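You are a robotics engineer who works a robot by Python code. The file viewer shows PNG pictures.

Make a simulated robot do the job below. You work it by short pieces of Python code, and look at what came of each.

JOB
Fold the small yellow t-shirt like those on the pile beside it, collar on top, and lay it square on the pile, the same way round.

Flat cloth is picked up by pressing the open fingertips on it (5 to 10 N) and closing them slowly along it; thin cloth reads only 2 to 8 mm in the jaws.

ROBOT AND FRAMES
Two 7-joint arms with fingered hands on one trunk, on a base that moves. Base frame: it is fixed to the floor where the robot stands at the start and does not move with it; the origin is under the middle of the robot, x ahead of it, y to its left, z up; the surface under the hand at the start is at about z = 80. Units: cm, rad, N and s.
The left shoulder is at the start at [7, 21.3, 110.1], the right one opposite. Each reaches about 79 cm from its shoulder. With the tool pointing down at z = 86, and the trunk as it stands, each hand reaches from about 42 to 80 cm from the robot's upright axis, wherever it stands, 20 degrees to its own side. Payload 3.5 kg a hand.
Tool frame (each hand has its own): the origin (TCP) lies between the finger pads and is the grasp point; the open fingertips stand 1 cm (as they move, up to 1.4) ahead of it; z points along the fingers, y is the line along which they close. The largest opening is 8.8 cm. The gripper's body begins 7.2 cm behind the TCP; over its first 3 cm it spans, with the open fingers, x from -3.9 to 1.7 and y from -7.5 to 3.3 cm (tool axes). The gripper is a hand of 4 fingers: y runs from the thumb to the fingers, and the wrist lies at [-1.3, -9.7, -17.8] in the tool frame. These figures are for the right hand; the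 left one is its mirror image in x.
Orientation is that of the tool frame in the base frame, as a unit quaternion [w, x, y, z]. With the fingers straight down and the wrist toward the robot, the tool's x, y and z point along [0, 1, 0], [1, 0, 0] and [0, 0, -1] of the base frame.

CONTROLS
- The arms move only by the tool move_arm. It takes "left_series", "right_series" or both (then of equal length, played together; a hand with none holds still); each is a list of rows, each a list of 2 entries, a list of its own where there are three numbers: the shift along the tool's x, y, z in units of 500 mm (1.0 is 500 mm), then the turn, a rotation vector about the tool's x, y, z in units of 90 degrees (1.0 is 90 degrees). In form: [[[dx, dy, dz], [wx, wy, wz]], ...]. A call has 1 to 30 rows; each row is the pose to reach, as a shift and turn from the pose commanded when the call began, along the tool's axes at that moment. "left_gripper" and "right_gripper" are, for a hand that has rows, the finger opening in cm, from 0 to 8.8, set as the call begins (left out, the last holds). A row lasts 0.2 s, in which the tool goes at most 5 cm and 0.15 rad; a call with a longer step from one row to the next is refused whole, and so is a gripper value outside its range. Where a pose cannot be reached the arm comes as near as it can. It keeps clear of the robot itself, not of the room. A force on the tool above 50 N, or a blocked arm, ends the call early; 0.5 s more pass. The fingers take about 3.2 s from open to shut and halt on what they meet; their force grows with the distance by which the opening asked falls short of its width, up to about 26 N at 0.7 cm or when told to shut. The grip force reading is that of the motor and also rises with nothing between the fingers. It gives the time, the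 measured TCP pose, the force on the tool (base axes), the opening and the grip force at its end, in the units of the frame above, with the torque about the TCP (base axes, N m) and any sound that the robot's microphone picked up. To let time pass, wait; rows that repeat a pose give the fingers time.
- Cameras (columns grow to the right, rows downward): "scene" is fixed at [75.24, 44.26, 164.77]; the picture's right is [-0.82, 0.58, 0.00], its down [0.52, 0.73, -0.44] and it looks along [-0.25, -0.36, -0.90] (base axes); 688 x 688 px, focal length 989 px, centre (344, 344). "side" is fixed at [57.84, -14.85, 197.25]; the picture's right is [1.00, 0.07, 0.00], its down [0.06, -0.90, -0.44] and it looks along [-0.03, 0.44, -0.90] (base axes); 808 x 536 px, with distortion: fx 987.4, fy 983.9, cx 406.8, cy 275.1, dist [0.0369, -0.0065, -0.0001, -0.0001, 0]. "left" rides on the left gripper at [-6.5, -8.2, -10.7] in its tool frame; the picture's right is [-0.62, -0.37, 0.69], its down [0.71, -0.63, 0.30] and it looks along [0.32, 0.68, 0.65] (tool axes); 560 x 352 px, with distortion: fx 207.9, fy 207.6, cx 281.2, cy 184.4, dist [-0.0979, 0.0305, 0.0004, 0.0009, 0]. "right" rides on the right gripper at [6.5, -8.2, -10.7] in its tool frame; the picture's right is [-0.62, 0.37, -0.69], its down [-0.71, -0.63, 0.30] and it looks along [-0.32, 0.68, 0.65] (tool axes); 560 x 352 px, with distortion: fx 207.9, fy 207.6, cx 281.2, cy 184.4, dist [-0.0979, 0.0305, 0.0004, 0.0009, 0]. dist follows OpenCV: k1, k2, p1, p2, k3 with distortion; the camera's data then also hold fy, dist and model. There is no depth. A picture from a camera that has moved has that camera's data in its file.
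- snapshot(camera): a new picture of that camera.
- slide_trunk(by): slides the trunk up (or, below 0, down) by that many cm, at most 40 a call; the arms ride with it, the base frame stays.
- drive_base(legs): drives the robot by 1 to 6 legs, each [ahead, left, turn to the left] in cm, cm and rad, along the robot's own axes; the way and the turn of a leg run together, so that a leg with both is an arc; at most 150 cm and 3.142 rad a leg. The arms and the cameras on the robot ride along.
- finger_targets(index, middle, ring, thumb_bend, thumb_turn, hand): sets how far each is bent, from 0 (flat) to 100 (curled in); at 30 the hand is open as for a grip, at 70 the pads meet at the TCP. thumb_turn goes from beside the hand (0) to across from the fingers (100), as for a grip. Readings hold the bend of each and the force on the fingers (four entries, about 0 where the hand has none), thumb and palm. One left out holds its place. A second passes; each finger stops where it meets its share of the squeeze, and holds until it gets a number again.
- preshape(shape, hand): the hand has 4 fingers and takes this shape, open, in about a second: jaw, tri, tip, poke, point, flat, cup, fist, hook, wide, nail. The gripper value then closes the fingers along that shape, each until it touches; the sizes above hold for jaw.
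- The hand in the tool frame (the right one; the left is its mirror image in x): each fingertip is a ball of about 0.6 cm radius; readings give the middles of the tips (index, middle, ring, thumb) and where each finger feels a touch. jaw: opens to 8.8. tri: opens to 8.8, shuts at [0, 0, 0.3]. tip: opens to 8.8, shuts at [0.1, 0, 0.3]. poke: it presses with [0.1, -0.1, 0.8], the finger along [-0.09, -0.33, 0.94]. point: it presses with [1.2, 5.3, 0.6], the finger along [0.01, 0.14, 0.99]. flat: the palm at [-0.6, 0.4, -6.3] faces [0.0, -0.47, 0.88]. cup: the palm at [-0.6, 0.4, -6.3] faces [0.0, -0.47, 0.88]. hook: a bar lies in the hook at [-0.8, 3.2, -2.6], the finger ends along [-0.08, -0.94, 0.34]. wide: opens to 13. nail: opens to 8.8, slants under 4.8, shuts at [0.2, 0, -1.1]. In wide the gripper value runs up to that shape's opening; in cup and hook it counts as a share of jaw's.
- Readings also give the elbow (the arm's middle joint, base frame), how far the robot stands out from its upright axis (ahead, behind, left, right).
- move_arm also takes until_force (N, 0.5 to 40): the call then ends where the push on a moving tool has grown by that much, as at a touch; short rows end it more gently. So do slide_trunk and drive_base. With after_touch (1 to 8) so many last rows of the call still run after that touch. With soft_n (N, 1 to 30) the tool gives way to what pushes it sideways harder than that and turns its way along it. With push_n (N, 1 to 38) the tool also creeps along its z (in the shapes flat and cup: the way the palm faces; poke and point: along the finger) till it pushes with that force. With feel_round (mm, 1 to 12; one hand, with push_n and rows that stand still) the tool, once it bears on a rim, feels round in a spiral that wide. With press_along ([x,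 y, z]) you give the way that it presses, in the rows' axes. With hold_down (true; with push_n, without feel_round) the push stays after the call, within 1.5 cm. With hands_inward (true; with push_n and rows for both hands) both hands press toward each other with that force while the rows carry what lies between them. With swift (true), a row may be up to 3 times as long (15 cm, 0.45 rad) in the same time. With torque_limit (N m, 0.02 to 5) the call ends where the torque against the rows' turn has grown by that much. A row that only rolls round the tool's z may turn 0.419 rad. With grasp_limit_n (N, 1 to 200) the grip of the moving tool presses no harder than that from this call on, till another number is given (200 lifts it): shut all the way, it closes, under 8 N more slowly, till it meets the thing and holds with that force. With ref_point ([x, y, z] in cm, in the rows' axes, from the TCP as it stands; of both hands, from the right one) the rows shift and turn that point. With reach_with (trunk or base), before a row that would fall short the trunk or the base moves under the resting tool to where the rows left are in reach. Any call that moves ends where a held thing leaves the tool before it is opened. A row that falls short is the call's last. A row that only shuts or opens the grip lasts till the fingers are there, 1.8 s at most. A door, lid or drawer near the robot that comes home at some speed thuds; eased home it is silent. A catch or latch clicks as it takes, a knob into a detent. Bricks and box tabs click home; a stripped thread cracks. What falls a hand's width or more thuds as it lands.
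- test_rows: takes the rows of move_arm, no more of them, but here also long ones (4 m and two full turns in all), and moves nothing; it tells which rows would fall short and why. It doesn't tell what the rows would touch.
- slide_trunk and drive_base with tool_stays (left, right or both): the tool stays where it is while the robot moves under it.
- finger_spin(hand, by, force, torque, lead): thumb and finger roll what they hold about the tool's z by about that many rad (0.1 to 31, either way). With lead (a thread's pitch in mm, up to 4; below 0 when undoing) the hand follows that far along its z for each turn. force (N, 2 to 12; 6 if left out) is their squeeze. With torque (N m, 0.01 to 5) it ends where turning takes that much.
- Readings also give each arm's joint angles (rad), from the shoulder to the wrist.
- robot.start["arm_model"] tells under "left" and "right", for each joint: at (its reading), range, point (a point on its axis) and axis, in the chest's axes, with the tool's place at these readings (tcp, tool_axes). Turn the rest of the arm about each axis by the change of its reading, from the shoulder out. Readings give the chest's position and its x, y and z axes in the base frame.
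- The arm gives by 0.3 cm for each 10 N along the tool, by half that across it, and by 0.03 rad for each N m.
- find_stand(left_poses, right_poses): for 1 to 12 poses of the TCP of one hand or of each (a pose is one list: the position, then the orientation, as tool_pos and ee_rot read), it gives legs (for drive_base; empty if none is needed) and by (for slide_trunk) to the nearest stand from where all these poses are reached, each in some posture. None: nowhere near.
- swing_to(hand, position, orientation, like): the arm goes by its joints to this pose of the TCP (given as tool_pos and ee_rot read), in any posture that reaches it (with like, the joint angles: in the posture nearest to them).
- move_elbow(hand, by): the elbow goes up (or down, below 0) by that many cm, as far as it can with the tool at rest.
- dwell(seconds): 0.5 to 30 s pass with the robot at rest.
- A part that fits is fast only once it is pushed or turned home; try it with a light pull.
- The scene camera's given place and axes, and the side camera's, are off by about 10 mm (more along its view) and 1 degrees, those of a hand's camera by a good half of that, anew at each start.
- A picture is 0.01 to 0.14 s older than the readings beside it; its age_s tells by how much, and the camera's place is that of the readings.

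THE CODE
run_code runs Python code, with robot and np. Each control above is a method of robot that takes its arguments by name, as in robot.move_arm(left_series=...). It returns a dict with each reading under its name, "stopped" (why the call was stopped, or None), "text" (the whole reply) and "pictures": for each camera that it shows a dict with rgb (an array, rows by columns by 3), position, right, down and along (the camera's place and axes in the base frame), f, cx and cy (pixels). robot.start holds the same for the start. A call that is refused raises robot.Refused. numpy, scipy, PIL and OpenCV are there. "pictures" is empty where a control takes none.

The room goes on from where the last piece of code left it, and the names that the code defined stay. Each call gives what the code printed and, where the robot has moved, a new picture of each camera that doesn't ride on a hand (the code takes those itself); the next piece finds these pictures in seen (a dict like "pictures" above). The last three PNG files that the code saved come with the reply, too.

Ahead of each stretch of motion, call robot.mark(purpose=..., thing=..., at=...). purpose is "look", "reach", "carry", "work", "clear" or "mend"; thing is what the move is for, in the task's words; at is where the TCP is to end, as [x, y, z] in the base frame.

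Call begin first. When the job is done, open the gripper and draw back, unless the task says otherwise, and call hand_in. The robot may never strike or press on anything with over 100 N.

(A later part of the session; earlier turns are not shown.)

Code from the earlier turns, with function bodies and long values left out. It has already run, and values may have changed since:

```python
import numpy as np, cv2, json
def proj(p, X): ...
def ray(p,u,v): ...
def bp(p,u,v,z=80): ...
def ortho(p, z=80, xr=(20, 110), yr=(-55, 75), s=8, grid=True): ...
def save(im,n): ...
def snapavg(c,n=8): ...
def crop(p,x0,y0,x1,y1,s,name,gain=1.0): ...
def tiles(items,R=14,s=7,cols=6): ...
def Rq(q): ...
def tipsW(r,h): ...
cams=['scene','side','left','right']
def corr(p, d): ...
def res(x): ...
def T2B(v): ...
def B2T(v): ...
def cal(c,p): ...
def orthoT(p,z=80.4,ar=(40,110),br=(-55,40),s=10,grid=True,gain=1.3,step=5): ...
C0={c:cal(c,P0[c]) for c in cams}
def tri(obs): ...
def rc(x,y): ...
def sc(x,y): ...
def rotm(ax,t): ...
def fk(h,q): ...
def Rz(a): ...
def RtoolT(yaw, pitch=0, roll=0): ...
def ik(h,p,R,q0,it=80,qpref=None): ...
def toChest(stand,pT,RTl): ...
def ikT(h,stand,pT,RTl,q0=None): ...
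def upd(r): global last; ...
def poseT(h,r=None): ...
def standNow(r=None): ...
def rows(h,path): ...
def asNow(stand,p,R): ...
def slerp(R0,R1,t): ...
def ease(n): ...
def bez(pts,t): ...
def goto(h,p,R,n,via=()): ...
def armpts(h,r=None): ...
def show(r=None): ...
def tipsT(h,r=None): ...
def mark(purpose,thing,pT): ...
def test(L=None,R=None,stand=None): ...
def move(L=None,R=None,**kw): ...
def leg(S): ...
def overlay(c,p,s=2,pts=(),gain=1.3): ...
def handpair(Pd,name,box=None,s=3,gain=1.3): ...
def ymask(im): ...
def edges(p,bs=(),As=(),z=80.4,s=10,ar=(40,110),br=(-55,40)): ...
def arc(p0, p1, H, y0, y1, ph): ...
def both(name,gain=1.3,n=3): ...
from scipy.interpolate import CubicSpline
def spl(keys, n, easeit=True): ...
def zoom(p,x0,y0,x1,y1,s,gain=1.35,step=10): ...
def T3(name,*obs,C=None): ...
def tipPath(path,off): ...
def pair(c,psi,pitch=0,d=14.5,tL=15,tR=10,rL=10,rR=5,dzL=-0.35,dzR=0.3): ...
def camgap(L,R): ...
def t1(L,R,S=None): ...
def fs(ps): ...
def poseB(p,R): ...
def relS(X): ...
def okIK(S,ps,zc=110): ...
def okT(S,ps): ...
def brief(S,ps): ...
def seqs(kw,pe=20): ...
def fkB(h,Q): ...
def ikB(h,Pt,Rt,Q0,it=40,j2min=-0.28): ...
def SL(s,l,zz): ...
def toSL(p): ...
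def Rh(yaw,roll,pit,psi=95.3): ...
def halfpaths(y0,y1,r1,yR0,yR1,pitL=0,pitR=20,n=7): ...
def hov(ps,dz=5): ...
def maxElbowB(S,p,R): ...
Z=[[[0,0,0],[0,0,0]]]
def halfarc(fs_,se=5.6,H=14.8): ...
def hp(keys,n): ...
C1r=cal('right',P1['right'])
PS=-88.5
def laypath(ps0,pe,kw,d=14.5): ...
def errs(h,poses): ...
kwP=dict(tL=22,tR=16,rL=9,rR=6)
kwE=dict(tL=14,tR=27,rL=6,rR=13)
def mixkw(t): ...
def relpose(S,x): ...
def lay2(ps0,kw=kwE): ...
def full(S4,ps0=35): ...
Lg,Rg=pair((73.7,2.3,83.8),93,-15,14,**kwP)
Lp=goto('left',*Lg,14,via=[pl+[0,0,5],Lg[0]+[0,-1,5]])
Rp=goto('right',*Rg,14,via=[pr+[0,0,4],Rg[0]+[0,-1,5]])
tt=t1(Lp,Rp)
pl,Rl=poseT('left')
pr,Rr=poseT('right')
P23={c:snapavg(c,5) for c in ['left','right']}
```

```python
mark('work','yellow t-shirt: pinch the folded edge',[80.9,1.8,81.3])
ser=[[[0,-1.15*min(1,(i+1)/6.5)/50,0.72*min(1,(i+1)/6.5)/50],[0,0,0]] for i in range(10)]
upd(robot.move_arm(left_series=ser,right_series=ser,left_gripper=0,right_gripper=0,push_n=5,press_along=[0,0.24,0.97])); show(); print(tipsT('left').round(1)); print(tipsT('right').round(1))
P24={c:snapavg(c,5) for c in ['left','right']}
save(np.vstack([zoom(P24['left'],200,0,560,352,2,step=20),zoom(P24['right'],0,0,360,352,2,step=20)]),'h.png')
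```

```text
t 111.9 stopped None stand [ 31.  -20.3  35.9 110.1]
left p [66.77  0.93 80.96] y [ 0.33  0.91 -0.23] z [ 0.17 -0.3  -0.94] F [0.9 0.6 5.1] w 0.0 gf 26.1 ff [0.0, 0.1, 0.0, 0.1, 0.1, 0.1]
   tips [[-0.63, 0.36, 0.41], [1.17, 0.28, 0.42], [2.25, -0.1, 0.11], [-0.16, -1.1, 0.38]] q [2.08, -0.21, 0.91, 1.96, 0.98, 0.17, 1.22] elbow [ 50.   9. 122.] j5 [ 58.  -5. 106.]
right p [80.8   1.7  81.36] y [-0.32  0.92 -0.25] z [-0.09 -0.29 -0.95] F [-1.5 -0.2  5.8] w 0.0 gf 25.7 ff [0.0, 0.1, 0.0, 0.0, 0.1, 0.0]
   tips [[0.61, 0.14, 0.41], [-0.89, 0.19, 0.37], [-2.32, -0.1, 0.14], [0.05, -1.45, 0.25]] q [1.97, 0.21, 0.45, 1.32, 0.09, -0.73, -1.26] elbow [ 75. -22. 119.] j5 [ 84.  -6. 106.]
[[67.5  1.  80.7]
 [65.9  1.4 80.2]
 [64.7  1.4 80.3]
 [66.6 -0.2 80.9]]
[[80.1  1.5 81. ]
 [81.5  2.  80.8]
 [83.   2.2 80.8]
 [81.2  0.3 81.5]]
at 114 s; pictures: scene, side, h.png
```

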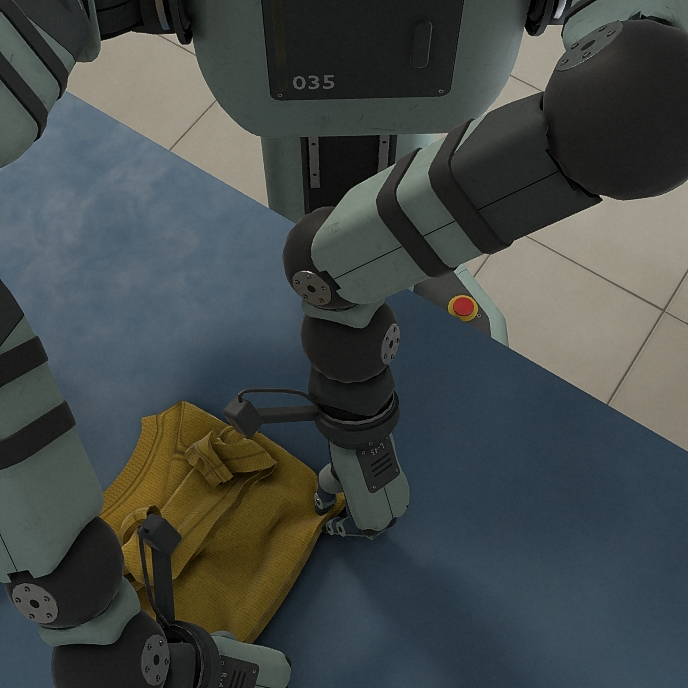

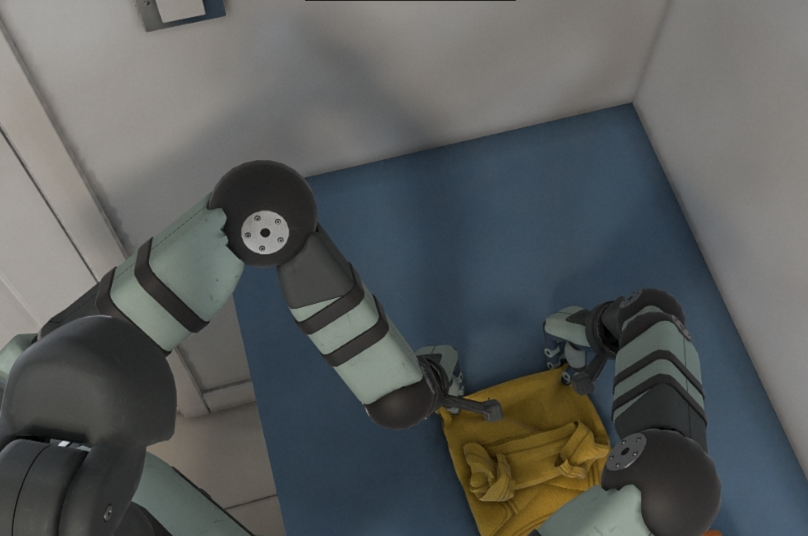

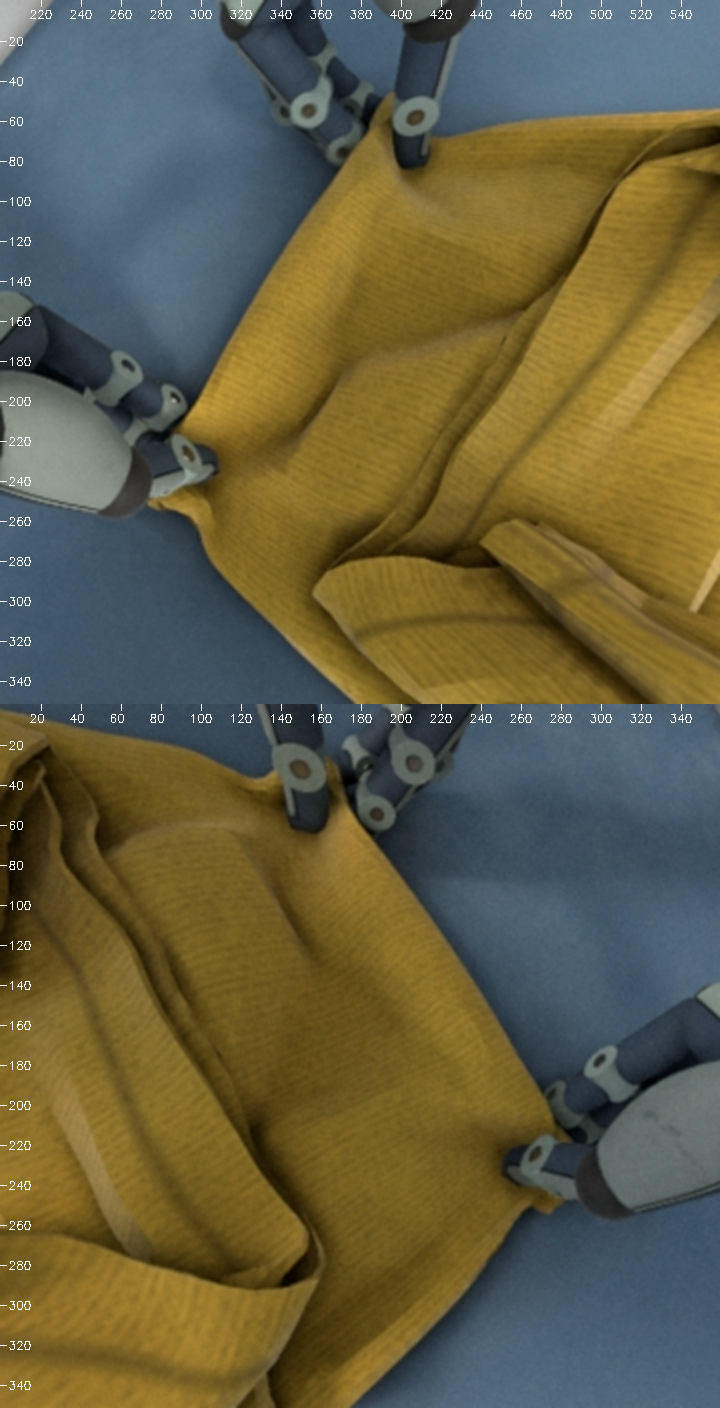

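```python
show()
def pairpath(keys,n,d=14.05,w=0.6):
    K=np.array(keys,float); dd=np.r_[0,np.cumsum(np.maximum(np.linalg.norm(np.diff(K[:,:3],axis=0),axis=1),np.abs(np.diff(K[:,3:5],axis=0)).max(1)/3))]
    cs=CubicSpline(dd/dd[-1],K,bc_type='natural'); t=(1-w)*np.arange(1,n+1)/n+w*ease(n)
    ps=[pair(k[:3],k[3],k[4],d,**mixkw(k[5])) for k in cs(t)]
    return [x[0] for x in ps],[x[1] for x in ps]
Lp,Rp=pairpath([(73.8,1.3,81.35,93,-15,0),(73.8,0.9,86,93,-12,0),(73.8,0.6,94,92,-6,0),(74,2,103,88,0,0),(74.3,3.5,108,80,3,0.05)],18)
tt=t1(Lp,Rp); print(tt)
mark('carry','folded yellow t-shirt to the pile',pair((81.8,-22.3,88.8),PS,0,14,**kwE)[1][0])
if tt.startswith('every'):
    move(Lp,Rp); show(); P25=both('h.png')
```

```text
t 111.9 stopped None stand [ 31.  -20.3  35.9 110.1]
left p [66.77  0.93 80.96] y [ 0.33  0.91 -0.23] z [ 0.17 -0.3  -0.94] F [0.9 0.6 5.1] w 0.0 gf 26.1 ff [0.0, 0.1, 0.0, 0.1, 0.1, 0.1]
   tips [[-0.63, 0.36, 0.41], [1.17, 0.28, 0.42], [2.25, -0.1, 0.11], [-0.16, -1.1, 0.38]] q [2.08, -0.21, 0.91, 1.96, 0.98, 0.17, 1.22] elbow [ 50.   9. 122.] j5 [ 58.  -5. 106.]
right p [80.8   1.7  81.36] y [-0.32  0.92 -0.25] z [-0.09 -0.29 -0.95] F [-1.5 -0.2  5.8] w 0.0 gf 25.7 ff [0.0, 0.1, 0.0, 0.0, 0.1, 0.0]
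   tips [[0.61, 0.14, 0.41], [-0.89, 0.19, 0.37], [-2.32, -0.1, 0.14], [0.05, -1.45, 0.25]] q [1.97, 0.21, 0.45, 1.32, 0.09, -0.73, -1.26] elbow [ 75. -22. 119.] j5 [ 84.  -6. 106.]
every row is in reach
t 119.8 stopped None stand [ 31.  -20.3  35.9 110.1]
left p [ 67.57   4.64 107.41] y [0.53 0.85 0.04] z [ 0.13 -0.03 -0.99] F [ 1.5 -0.1 -0.6] w 0.0 gf 26.3 ff [0.0, 0.0, 0.0, 0.0, 0.1, 0.0]
   tips [[-0.63, 0.36, 0.41], [1.17, 0.28, 0.42], [2.25, -0.1, 0.11], [-0.24, -1.03, 0.29]] q [2.7, -0.02, 1.15, 1.88, 1.19, -0.34, 0.64] elbow [ 37.   6. 136.] j5 [ 54.  -7. 128.]
right p [ 81.22   2.21 108.05] y [-0.12  0.99  0.05] z [-0.1   0.04 -0.99] F [-1.9  0.5 -0.3] w 0.0 gf 26.0 ff [0.0, 0.1, 0.1, 0.1, 0.0, 0.0]
   tips [[0.52, 0.3, 0.31], [-0.86, 0.3, 0.49], [-2.32, -0.1, 0.14], [0.01, -1.28, 0.31]] q [2.52, 0.46, 0.57, 1.51, 0.11, -0.83, -0.99] elbow [ 70. -33. 131.] j5 [ 82. -14. 128.]
at 121 s; pictures: scene, side, h.png
```

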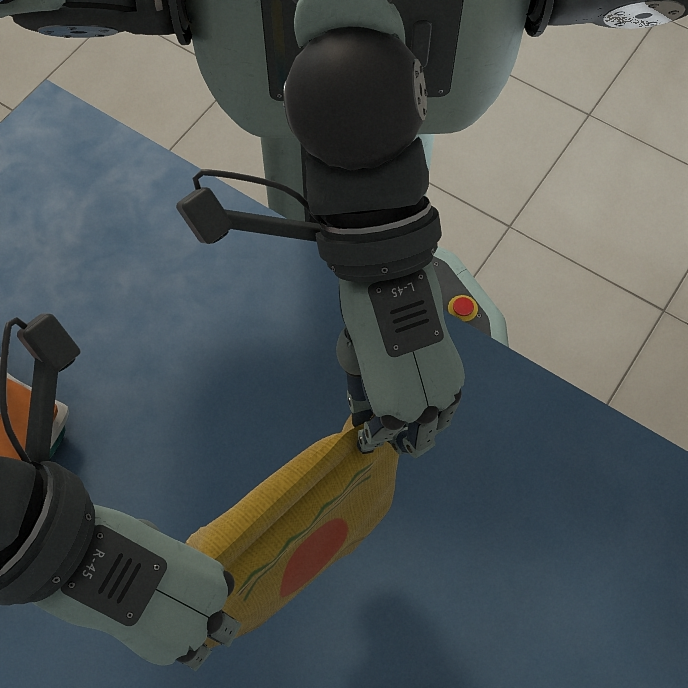

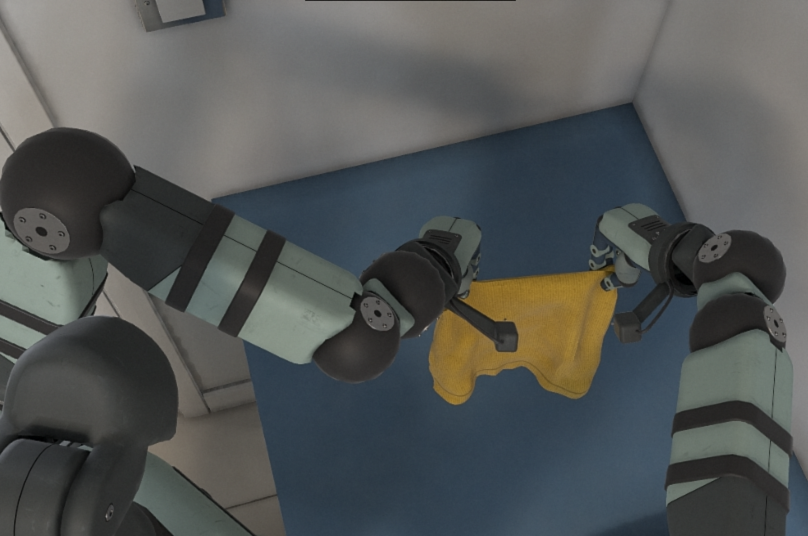

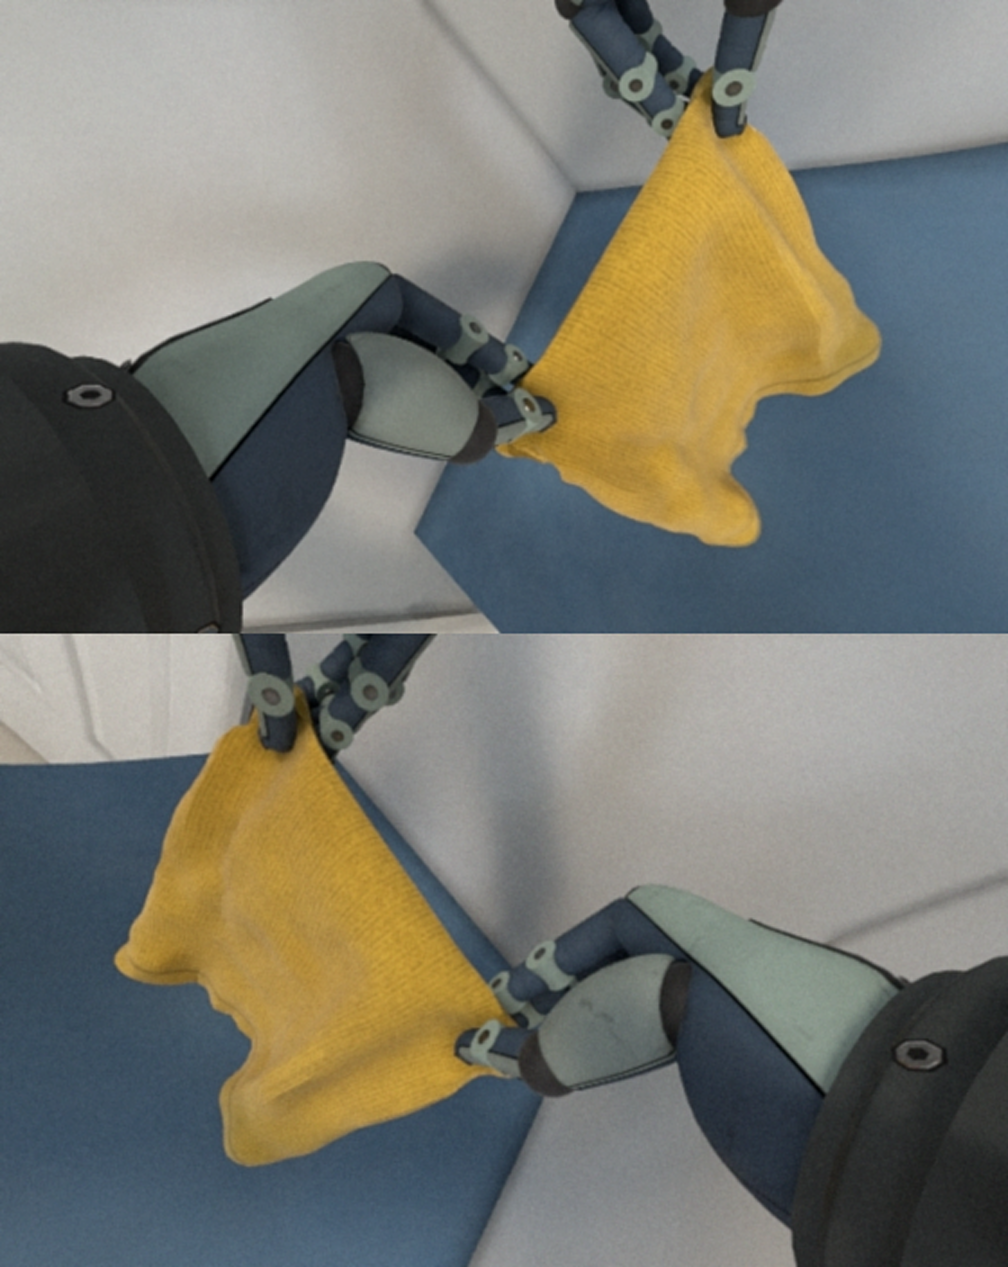

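```python
S4=(38.5,-1.5,-36)
s=standNow(); M=Rz(np.radians(s[2])); o=np.array([s[0],s[1],0])
cE=asNow(S4,(82.2,-44,112),np.eye(3))[0]; psE=PS+s[2]-S4[2]; print(cE,psE)
keys=[(74.3,3.5,108,80,3,0.05),(*(o+M@[51.5,-3,110.5]),s[2]+12,12,0.35),(*(o+M@[56,-4.5,112]),s[2]-22,24,0.7),(*cE,psE,35,1)]
Lp,Rp=pairpath(keys,24,d=13.8,w=0.7)
tt=t1(Lp,Rp); print(tt,'elbow max',max(maxElbowB(s,*x) for x in Lp))
if tt.startswith('every'):
    move(Lp,Rp); show(); P26=both('h.png')
    # where the left arm passes during the drive
    ap=armpts('left'); s=standNow(); rel=(ap-[s[0],s[1],0])@Rz(np.radians(s[2])); lg=leg(S4); print(lg)
    ar_=(armpts('right')-[s[0],s[1],0])@Rz(np.radians(s[2])); tip=(np.vstack([tipsT('left'),tipsT('right')])-[s[0],s[1],0])@Rz(np.radians(s[2]))
    pos=np.array([s[0],s[1],0.]); hd=np.radians(s[2])
    for k in range(100):
        pos=pos+Rz(hd+lg[2]/200)@[lg[0]/100,lg[1]/100,0]; hd+=lg[2]/100
        if k%12==3: print(pos[:2].round(1),round(np.degrees(hd)),'left arm b max',(rel@Rz(hd).T+pos)[:,1].max().round(1),'tips a max',(tip@Rz(hd).T+pos)[:,0].max().round(1),'column a',max((Rz(hd)@[-5,y,0]+pos)[0] for y in (-12,12)).round(1))
```

```text
[ 84.97416984   8.05434146 112.        ] -16.628248738640075
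every row is in reach elbow max 28.233926165689184
t 125.8 stopped None stand [ 31.  -20.3  35.9 110.2]
left p [ 86.76  14.72 111.71] y [ 0.69 -0.46  0.56] z [ 0.5  -0.25 -0.83] F [-2.4 -2.1 -0.6] w 0.0 gf 26.2 ff [0.0, 0.0, 0.0, 0.0, 0.1, 0.0]
   tips [[-0.66, 0.51, 0.44], [0.98, 0.19, 0.47], [2.23, -0.14, -0.02], [-0.5, -0.91, 0.35]] q [2.04, 0.3, 1.02, 1.04, -0.08, -0.6, -1.15] elbow [ 42.  21. 122.] j5 [ 64.  25. 121.]
right p [ 82.95   1.65 112.3 ] y [0.83 0.23 0.51] z [ 0.51  0.06 -0.86] F [ 1.2  2.4 -0.2] w 0.0 gf 25.6 ff [0.0, 0.1, 0.0, 0.0, 0.0, 0.1]
   tips [[0.52, 0.3, 0.31], [-0.88, 0.5, 0.5], [-2.27, 0.12, 0.16], [-0.23, -1.23, 0.26]] q [2.73, -0.01, 0.81, 1.9, 1.22, 0.12, 0.41] elbow [ 59. -24. 136.] j5 [ 60.  -4. 126.]
[8.007015117961222, 20.050168115113372, -1.254398698685118]
[ 30.8 -19.4] 33 left arm b max 23.6 tips a max 89.4 column a 33.1
[ 30.5 -16.8] 24 left arm b max 21.7 tips a max 93.5 column a 30.9
[ 30.6 -14.3] 16 left arm b max 20.9 tips a max 96.6 column a 29.0
[ 31.  -11.7] 7 left arm b max 19.4 tips a max 98.6 column a 27.6
[31.9 -9.3] -2 left arm b max 17.0 tips a max 99.5 column a 27.2
[33.1 -7. ] -10 left arm b max 13.8 tips a max 99.1 column a 30.3
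[34.6 -4.9] -19 left arm b max 12.7 tips a max 97.6 column a 33.7
[36.4 -3. ] -27 left arm b max 12.3 tips a max 95.0 column a 37.5
[38.5 -1.5] -36 left arm b max 11.3 tips a max 91.3 column a 41.5
at 127 s; pictures: scene, side, h.png
```

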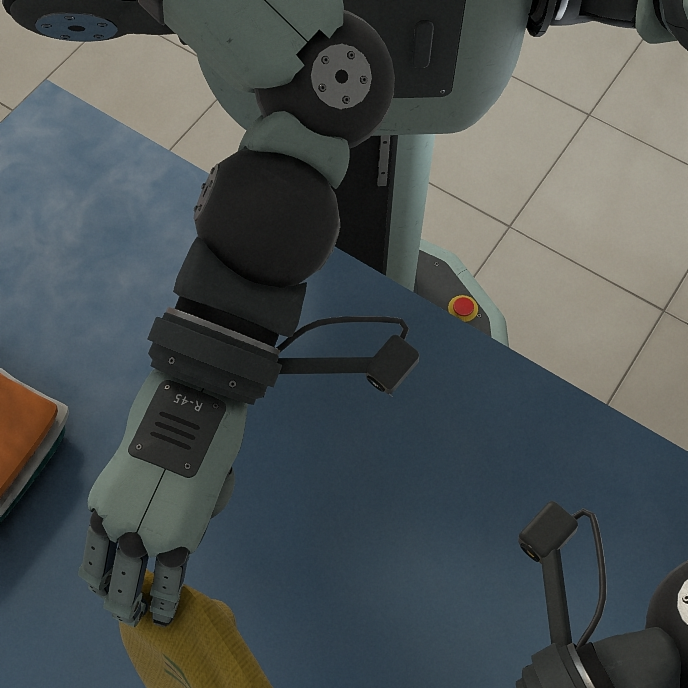

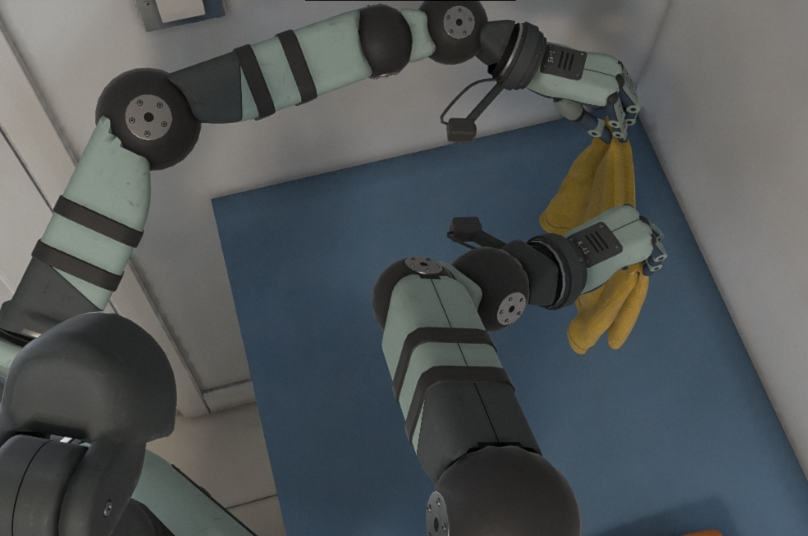

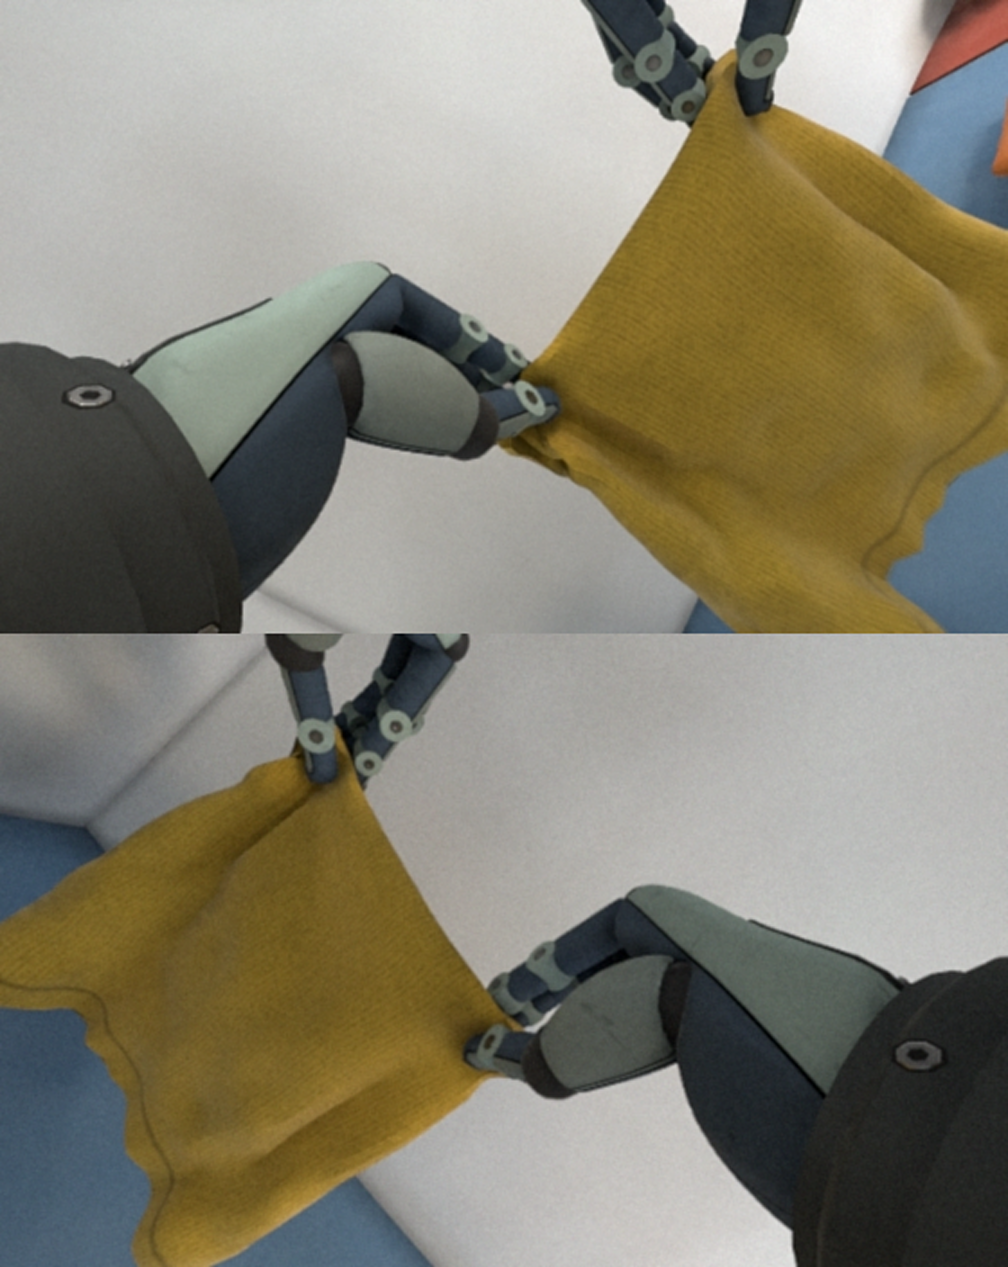

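```python
sd=cal('side',snapavg('side',2))
for nm,uv in (('near hem corner',(580,352)),('near shoulder',(615,348)),('far hem corner',(542,224))):
    print(nm,[B2T(bp(sd,*uv,z=zz)).round(1).tolist() for zz in (88,90,92)])
upd(robot.drive_base(legs=[leg(S4)])); show()
P27=both('h.png',n=4)
```

```text
near hem corner [[82.1, 0.8, 88.0], [81.5, 0.2, 90.0], [80.8, -0.4, 92.0]]
near shoulder [[86.2, 0.2, 88.0], [85.5, -0.4, 90.0], [84.8, -1.0, 92.0]]
far hem corner [[83.4, 18.2, 88.0], [82.8, 17.3, 90.0], [82.1, 16.3, 92.0]]
t 130.2 stopped None stand [ 38.5  -1.8 -36.5 110.2]
left p [ 89.27 -43.77 111.69] y [-0.23 -0.8   0.56] z [-0.09 -0.56 -0.83] F [-2.9  1.5 -1. ] w 0.0 gf 25.7 ff [0.1, 0.1, 0.1, 0.0, 0.1, 0.1]
   tips [[-0.55, 0.55, 0.6], [1.01, 0.09, 0.26], [2.23, -0.14, -0.02], [-0.66, -0.77, 0.36]] q [2.03, 0.3, 1.03, 1.03, -0.08, -0.6, -1.15] elbow [ 82.   1. 122.] j5 [ 92. -19. 121.]
right p [ 75.7  -44.2  112.29] y [ 0.47 -0.72  0.51] z [ 0.22 -0.47 -0.85] F [ 2.8 -0.5 -0.2] w 0.0 gf 25.8 ff [0.0, 0.0, 0.0, 0.0, 0.0, 0.0]
   tips [[0.48, 0.24, 0.27], [-0.88, 0.5, 0.5], [-2.25, -0.22, 0.03], [-0.23, -1.23, 0.26]] q [2.73, -0.01, 0.81, 1.9, 1.22, 0.12, 0.41] elbow [ 44. -29. 136.] j5 [ 63. -24. 126.]
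at 132 s; pictures: scene, side, h.png
```

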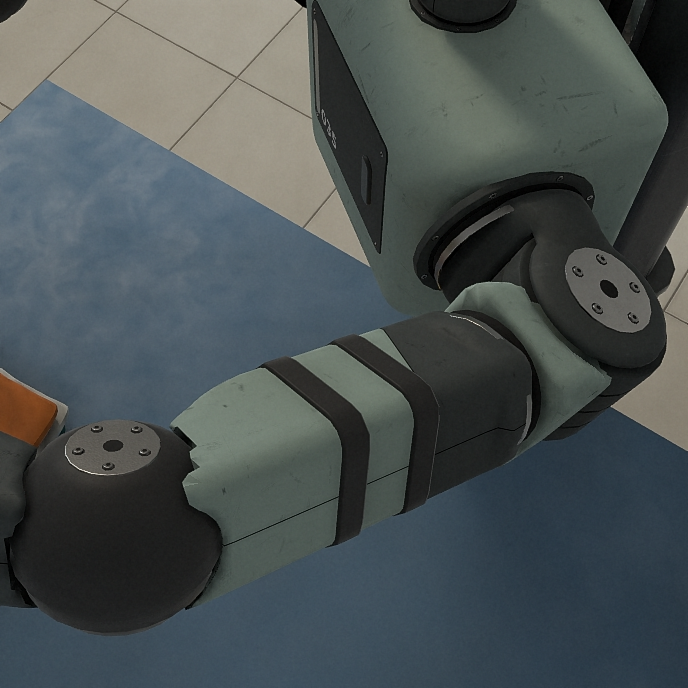

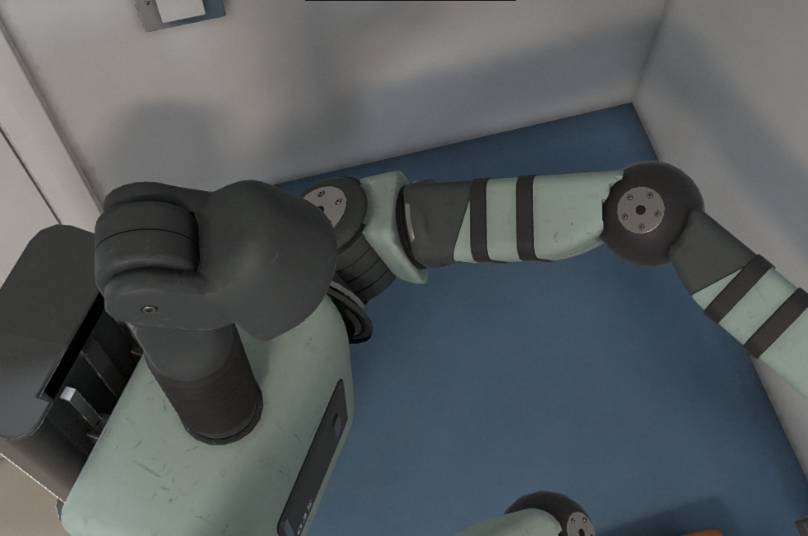

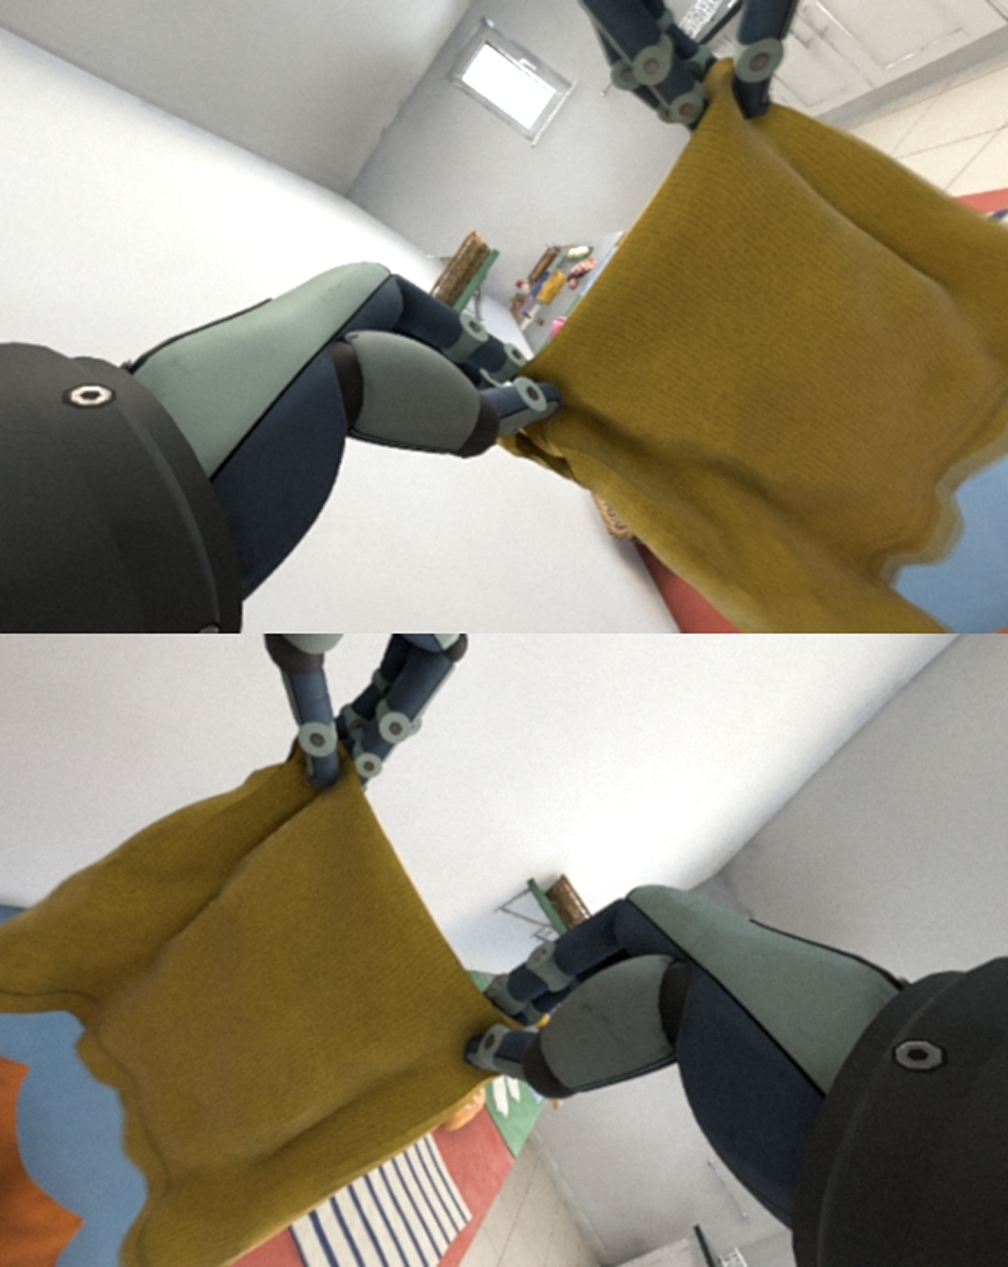

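```python
P28={c:snapavg(c,6) for c in ['left','right']}; C28={c:cal(c,P28[c]) for c in P28}
print({c:P28[c]['std'] for c in P28})
save(zoom(P28['left'],260,20,560,352,3.5,gain=1.6,step=20),'z1.png')
save(zoom(P28['right'],0,30,300,352,3.5,gain=1.6,step=20),'z2.png')
print(tipsT('left').round(1)); print(tipsT('right').round(1))
for c in C28: print(c,B2T(C28[c]['position']).round(1))
print('pile collar tips from right cam',[B2T(bp(C28['right'],*uv,z=86.1)).round(1).tolist() for uv in [(46,326),(16,239)]])
```

```text
{'left': np.float64(3.588632407226642), 'right': np.float64(3.7374887342750616)}
[[ 88.6 -44.4 111.5]
 [ 90.2 -44.2 111.6]
 [ 91.5 -44.2 111.8]
 [ 88.8 -43.2 110.9]]
[[ 76.3 -44.3 112.2]
 [ 75.3 -45.2 112.2]
 [ 73.7 -45.2 112.3]
 [ 75.  -43.6 111.5]]
left [ 86.1 -29.8 115.6]
right [ 74.6 -30.3 116.6]
pile collar tips from right cam [[77.8, -43.8, 86.1], [87.6, -43.4, 86.1]]
at 133 s; pictures: z1.png, z2.png
```

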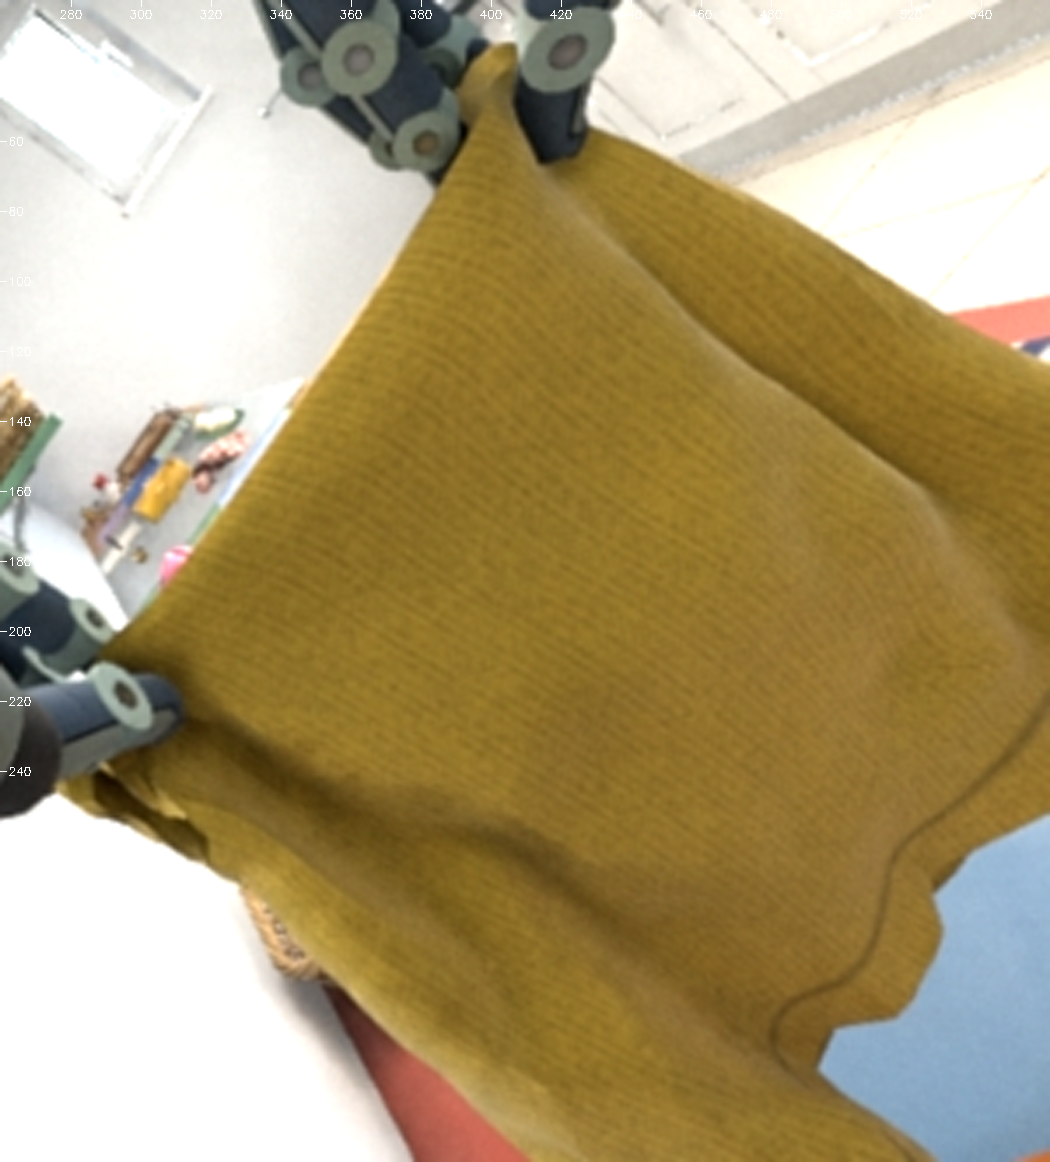

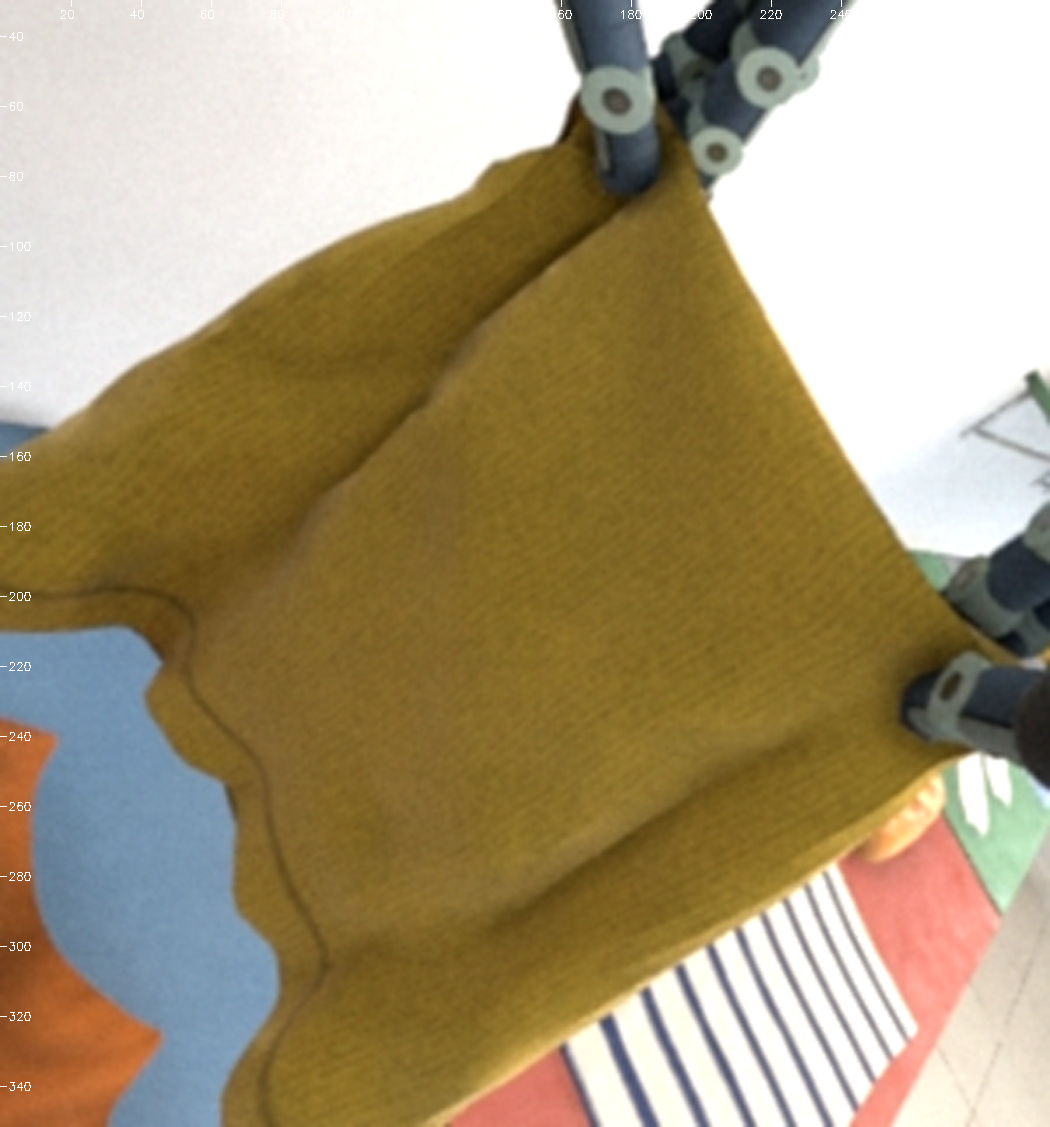

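```python
def T2(name,*obs):
    X,e=tri(list(obs)); print(name,B2T(X).round(2),e)
T2('hem kink far',(C28['left'],(482,313)),(C28['right'],(54,206)))
T2('hem kink mid',(C28['left'],(516,262)),(C28['right'],(75,247)))
T2('edge notch',(C28['left'],(526,274)),(C28['right'],(64,253)))
T2('edge far',(C28['left'],(498,313)),(C28['right'],(47,219)))
T2('pile near tip',(C28['right'],(46,326)),(C0['right'],(288.5,183)))
T2('pile far tip',(C28['right'],(16,239)),(C0['right'],(290.7,156.5)))
T2('pile near shoulder',(C1r,(344,70.5)),(C0['right'],(281.5,193.5)))
for uv in [(64,345),(0,210),(0,160)]: print(uv,[B2T(bp(C28['right'],*uv,z=zz)).round(1).tolist() for zz in (90,92,94)])
```

```text
hem kink far [ 86.66 -42.29  94.74] [[-0.2, -0.1], [-0.2, 0.0]]
hem kink mid [ 81.98 -42.27  95.71] [[-0.2, -0.1], [-0.1, 0.1]]
edge notch [ 82.2  -42.33  94.1 ] [[0.5, 0.2], [0.4, -0.1]]
edge far [ 85.91 -42.18  93.69] [[0.8, 0.5], [0.7, -0.2]]
pile near tip [ 78.06 -43.75  85.41] [[-5.5, 0.8], [0.9, 0.8]]
pile far tip [ 88.45 -43.96  84.32] [[-3.5, -0.5], [0.4, 0.6]]
pile near shoulder [ 73.45 -41.16  85.84] [[-0.2, -0.1], [0.2, 0.1]]
(64, 345) [[75.2, -42.7, 90.0], [75.2, -41.8, 92.0], [75.1, -40.8, 94.0]]
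(0, 210) [[89.1, -41.4, 90.0], [88.0, -40.5, 92.0], [86.9, -39.7, 94.0]]
(0, 160) [[95.0, -42.2, 90.0], [93.4, -41.3, 92.0], [91.9, -40.4, 94.0]]
at 133 s; pictures: none, as the robot has not moved
```

```python
def laykeys(b0,pe,bend=-24.3,zend=89.0):
    return [(82.45,-44,112,-88.5,35,1),(82.45,b0+0.6,107.5,-88.5,36,1),(82.45,b0,103.2,-88.5,36,1),(82.4,b0+4.5,100.8,-88.5,34,1),(82.3,-35,96.8,-88.5,22+pe*0.4,1),(82.1,-28.5,92.6,-88.7,8+pe*0.8,1),(82.0,bend,zend,-89,pe,1)]
for b0 in (-47.5,-46.5):
    for pe in (25,18,10,0):
        Lp,Rp=pairpath(laykeys(b0,pe,-22.3,88.3),28,d=13.15)
        print(b0,pe,brief(None,list(zip(Lp,Rp))))
```

```text
-47.5 25 right rows 16, 17, 18, 19, 20, 21, 22, 23, 24, 25, 26, 27, 28: the arm would meet the robot's body 0.8
-47.5 18 right rows 18, 19, 20, 21, 22, 23, 24, 25, 26, 27, 28: the arm would meet the robot's body 0.8
-47.5 10 right rows 25, 26, 27, 28: the arm would meet the robot's body 0.9
-47.5 0 OK
-46.5 25 right rows 16, 17, 18, 19, 20, 21, 22, 23, 24, 25, 26, 27, 28: the arm would meet the robot's body 0.9
-46.5 18 right rows 18, 19, 20, 21, 22, 23, 24, 25, 26, 27, 28: the arm would meet the robot's body 1.1
-46.5 10 right rows 25, 26, 27, 28: the arm would meet the robot's body 0.5
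-46.5 0 OK
at 133 s; pictures: scene, side
```

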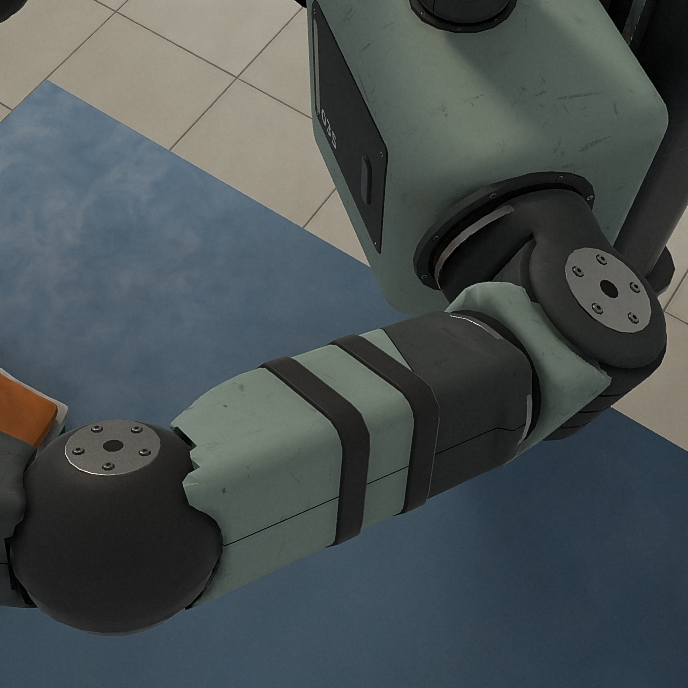

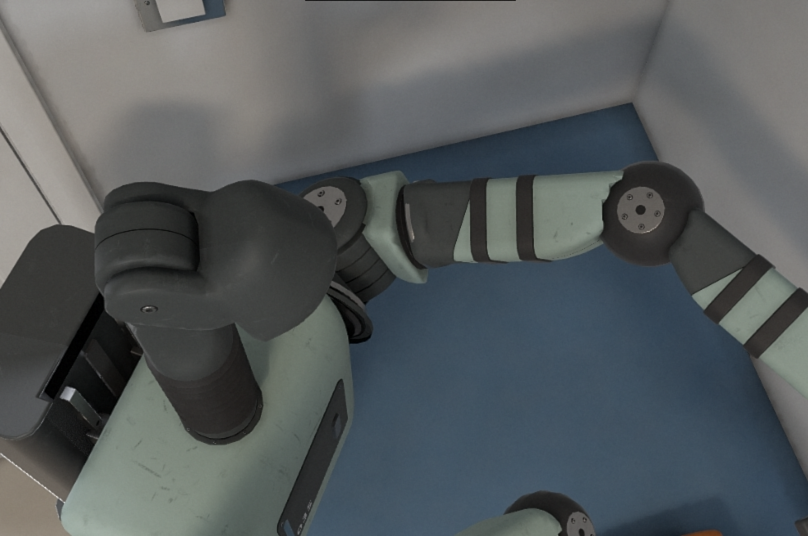

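```python
K=laykeys(-47.3,0)
Lp,Rp=pairpath(K[:5],20,d=13.15,w=0.5)
tt=t1(Lp,Rp); print(tt)
mark('carry','folded yellow t-shirt onto the pile',pair((82,-22.5,88.3),-89,0,13.15,**kwE)[1][0])
if tt.startswith('every'):
    move(Lp,Rp); show(); P29=both('h.png',n=4,gain=1.5)
```

```text
every row is in reach
t 138.5 stopped None stand [ 38.5  -1.8 -36.5 110.1]
left p [ 88.75 -34.9   96.46] y [-0.22 -0.91  0.36] z [-0.09 -0.35 -0.93] F [-1.6  0.7 -0.3] w 0.0 gf 25.8 ff [0.0, 0.0, 0.0, 0.0, 0.0, 0.0]
   tips [[-0.55, 0.55, 0.6], [1.01, 0.09, 0.26], [2.23, -0.14, -0.02], [-0.66, -0.77, 0.36]] q [2.02, 0.48, 0.82, 1.43, -0.06, -0.46, -1.28] elbow [ 84.   6. 120.] j5 [ 92. -14. 112.]
right p [ 75.65 -35.34  97.18] y [ 0.47 -0.81  0.33] z [ 0.21 -0.27 -0.94] F [ 1.4 -0.4 -0.2] w 0.0 gf 25.8 ff [0.0, 0.0, 0.0, 0.0, 0.0, 0.0]
   tips [[0.48, 0.24, 0.27], [-0.88, 0.5, 0.5], [-2.21, -0.28, -0.05], [-0.17, -1.18, 0.26]] q [2.51, -0.22, 0.87, 2.04, 1.19, 0.13, 0.91] elbow [ 51. -27. 132.] j5 [ 63. -18. 115.]
at 138 s; pictures: scene, side, h.png
```

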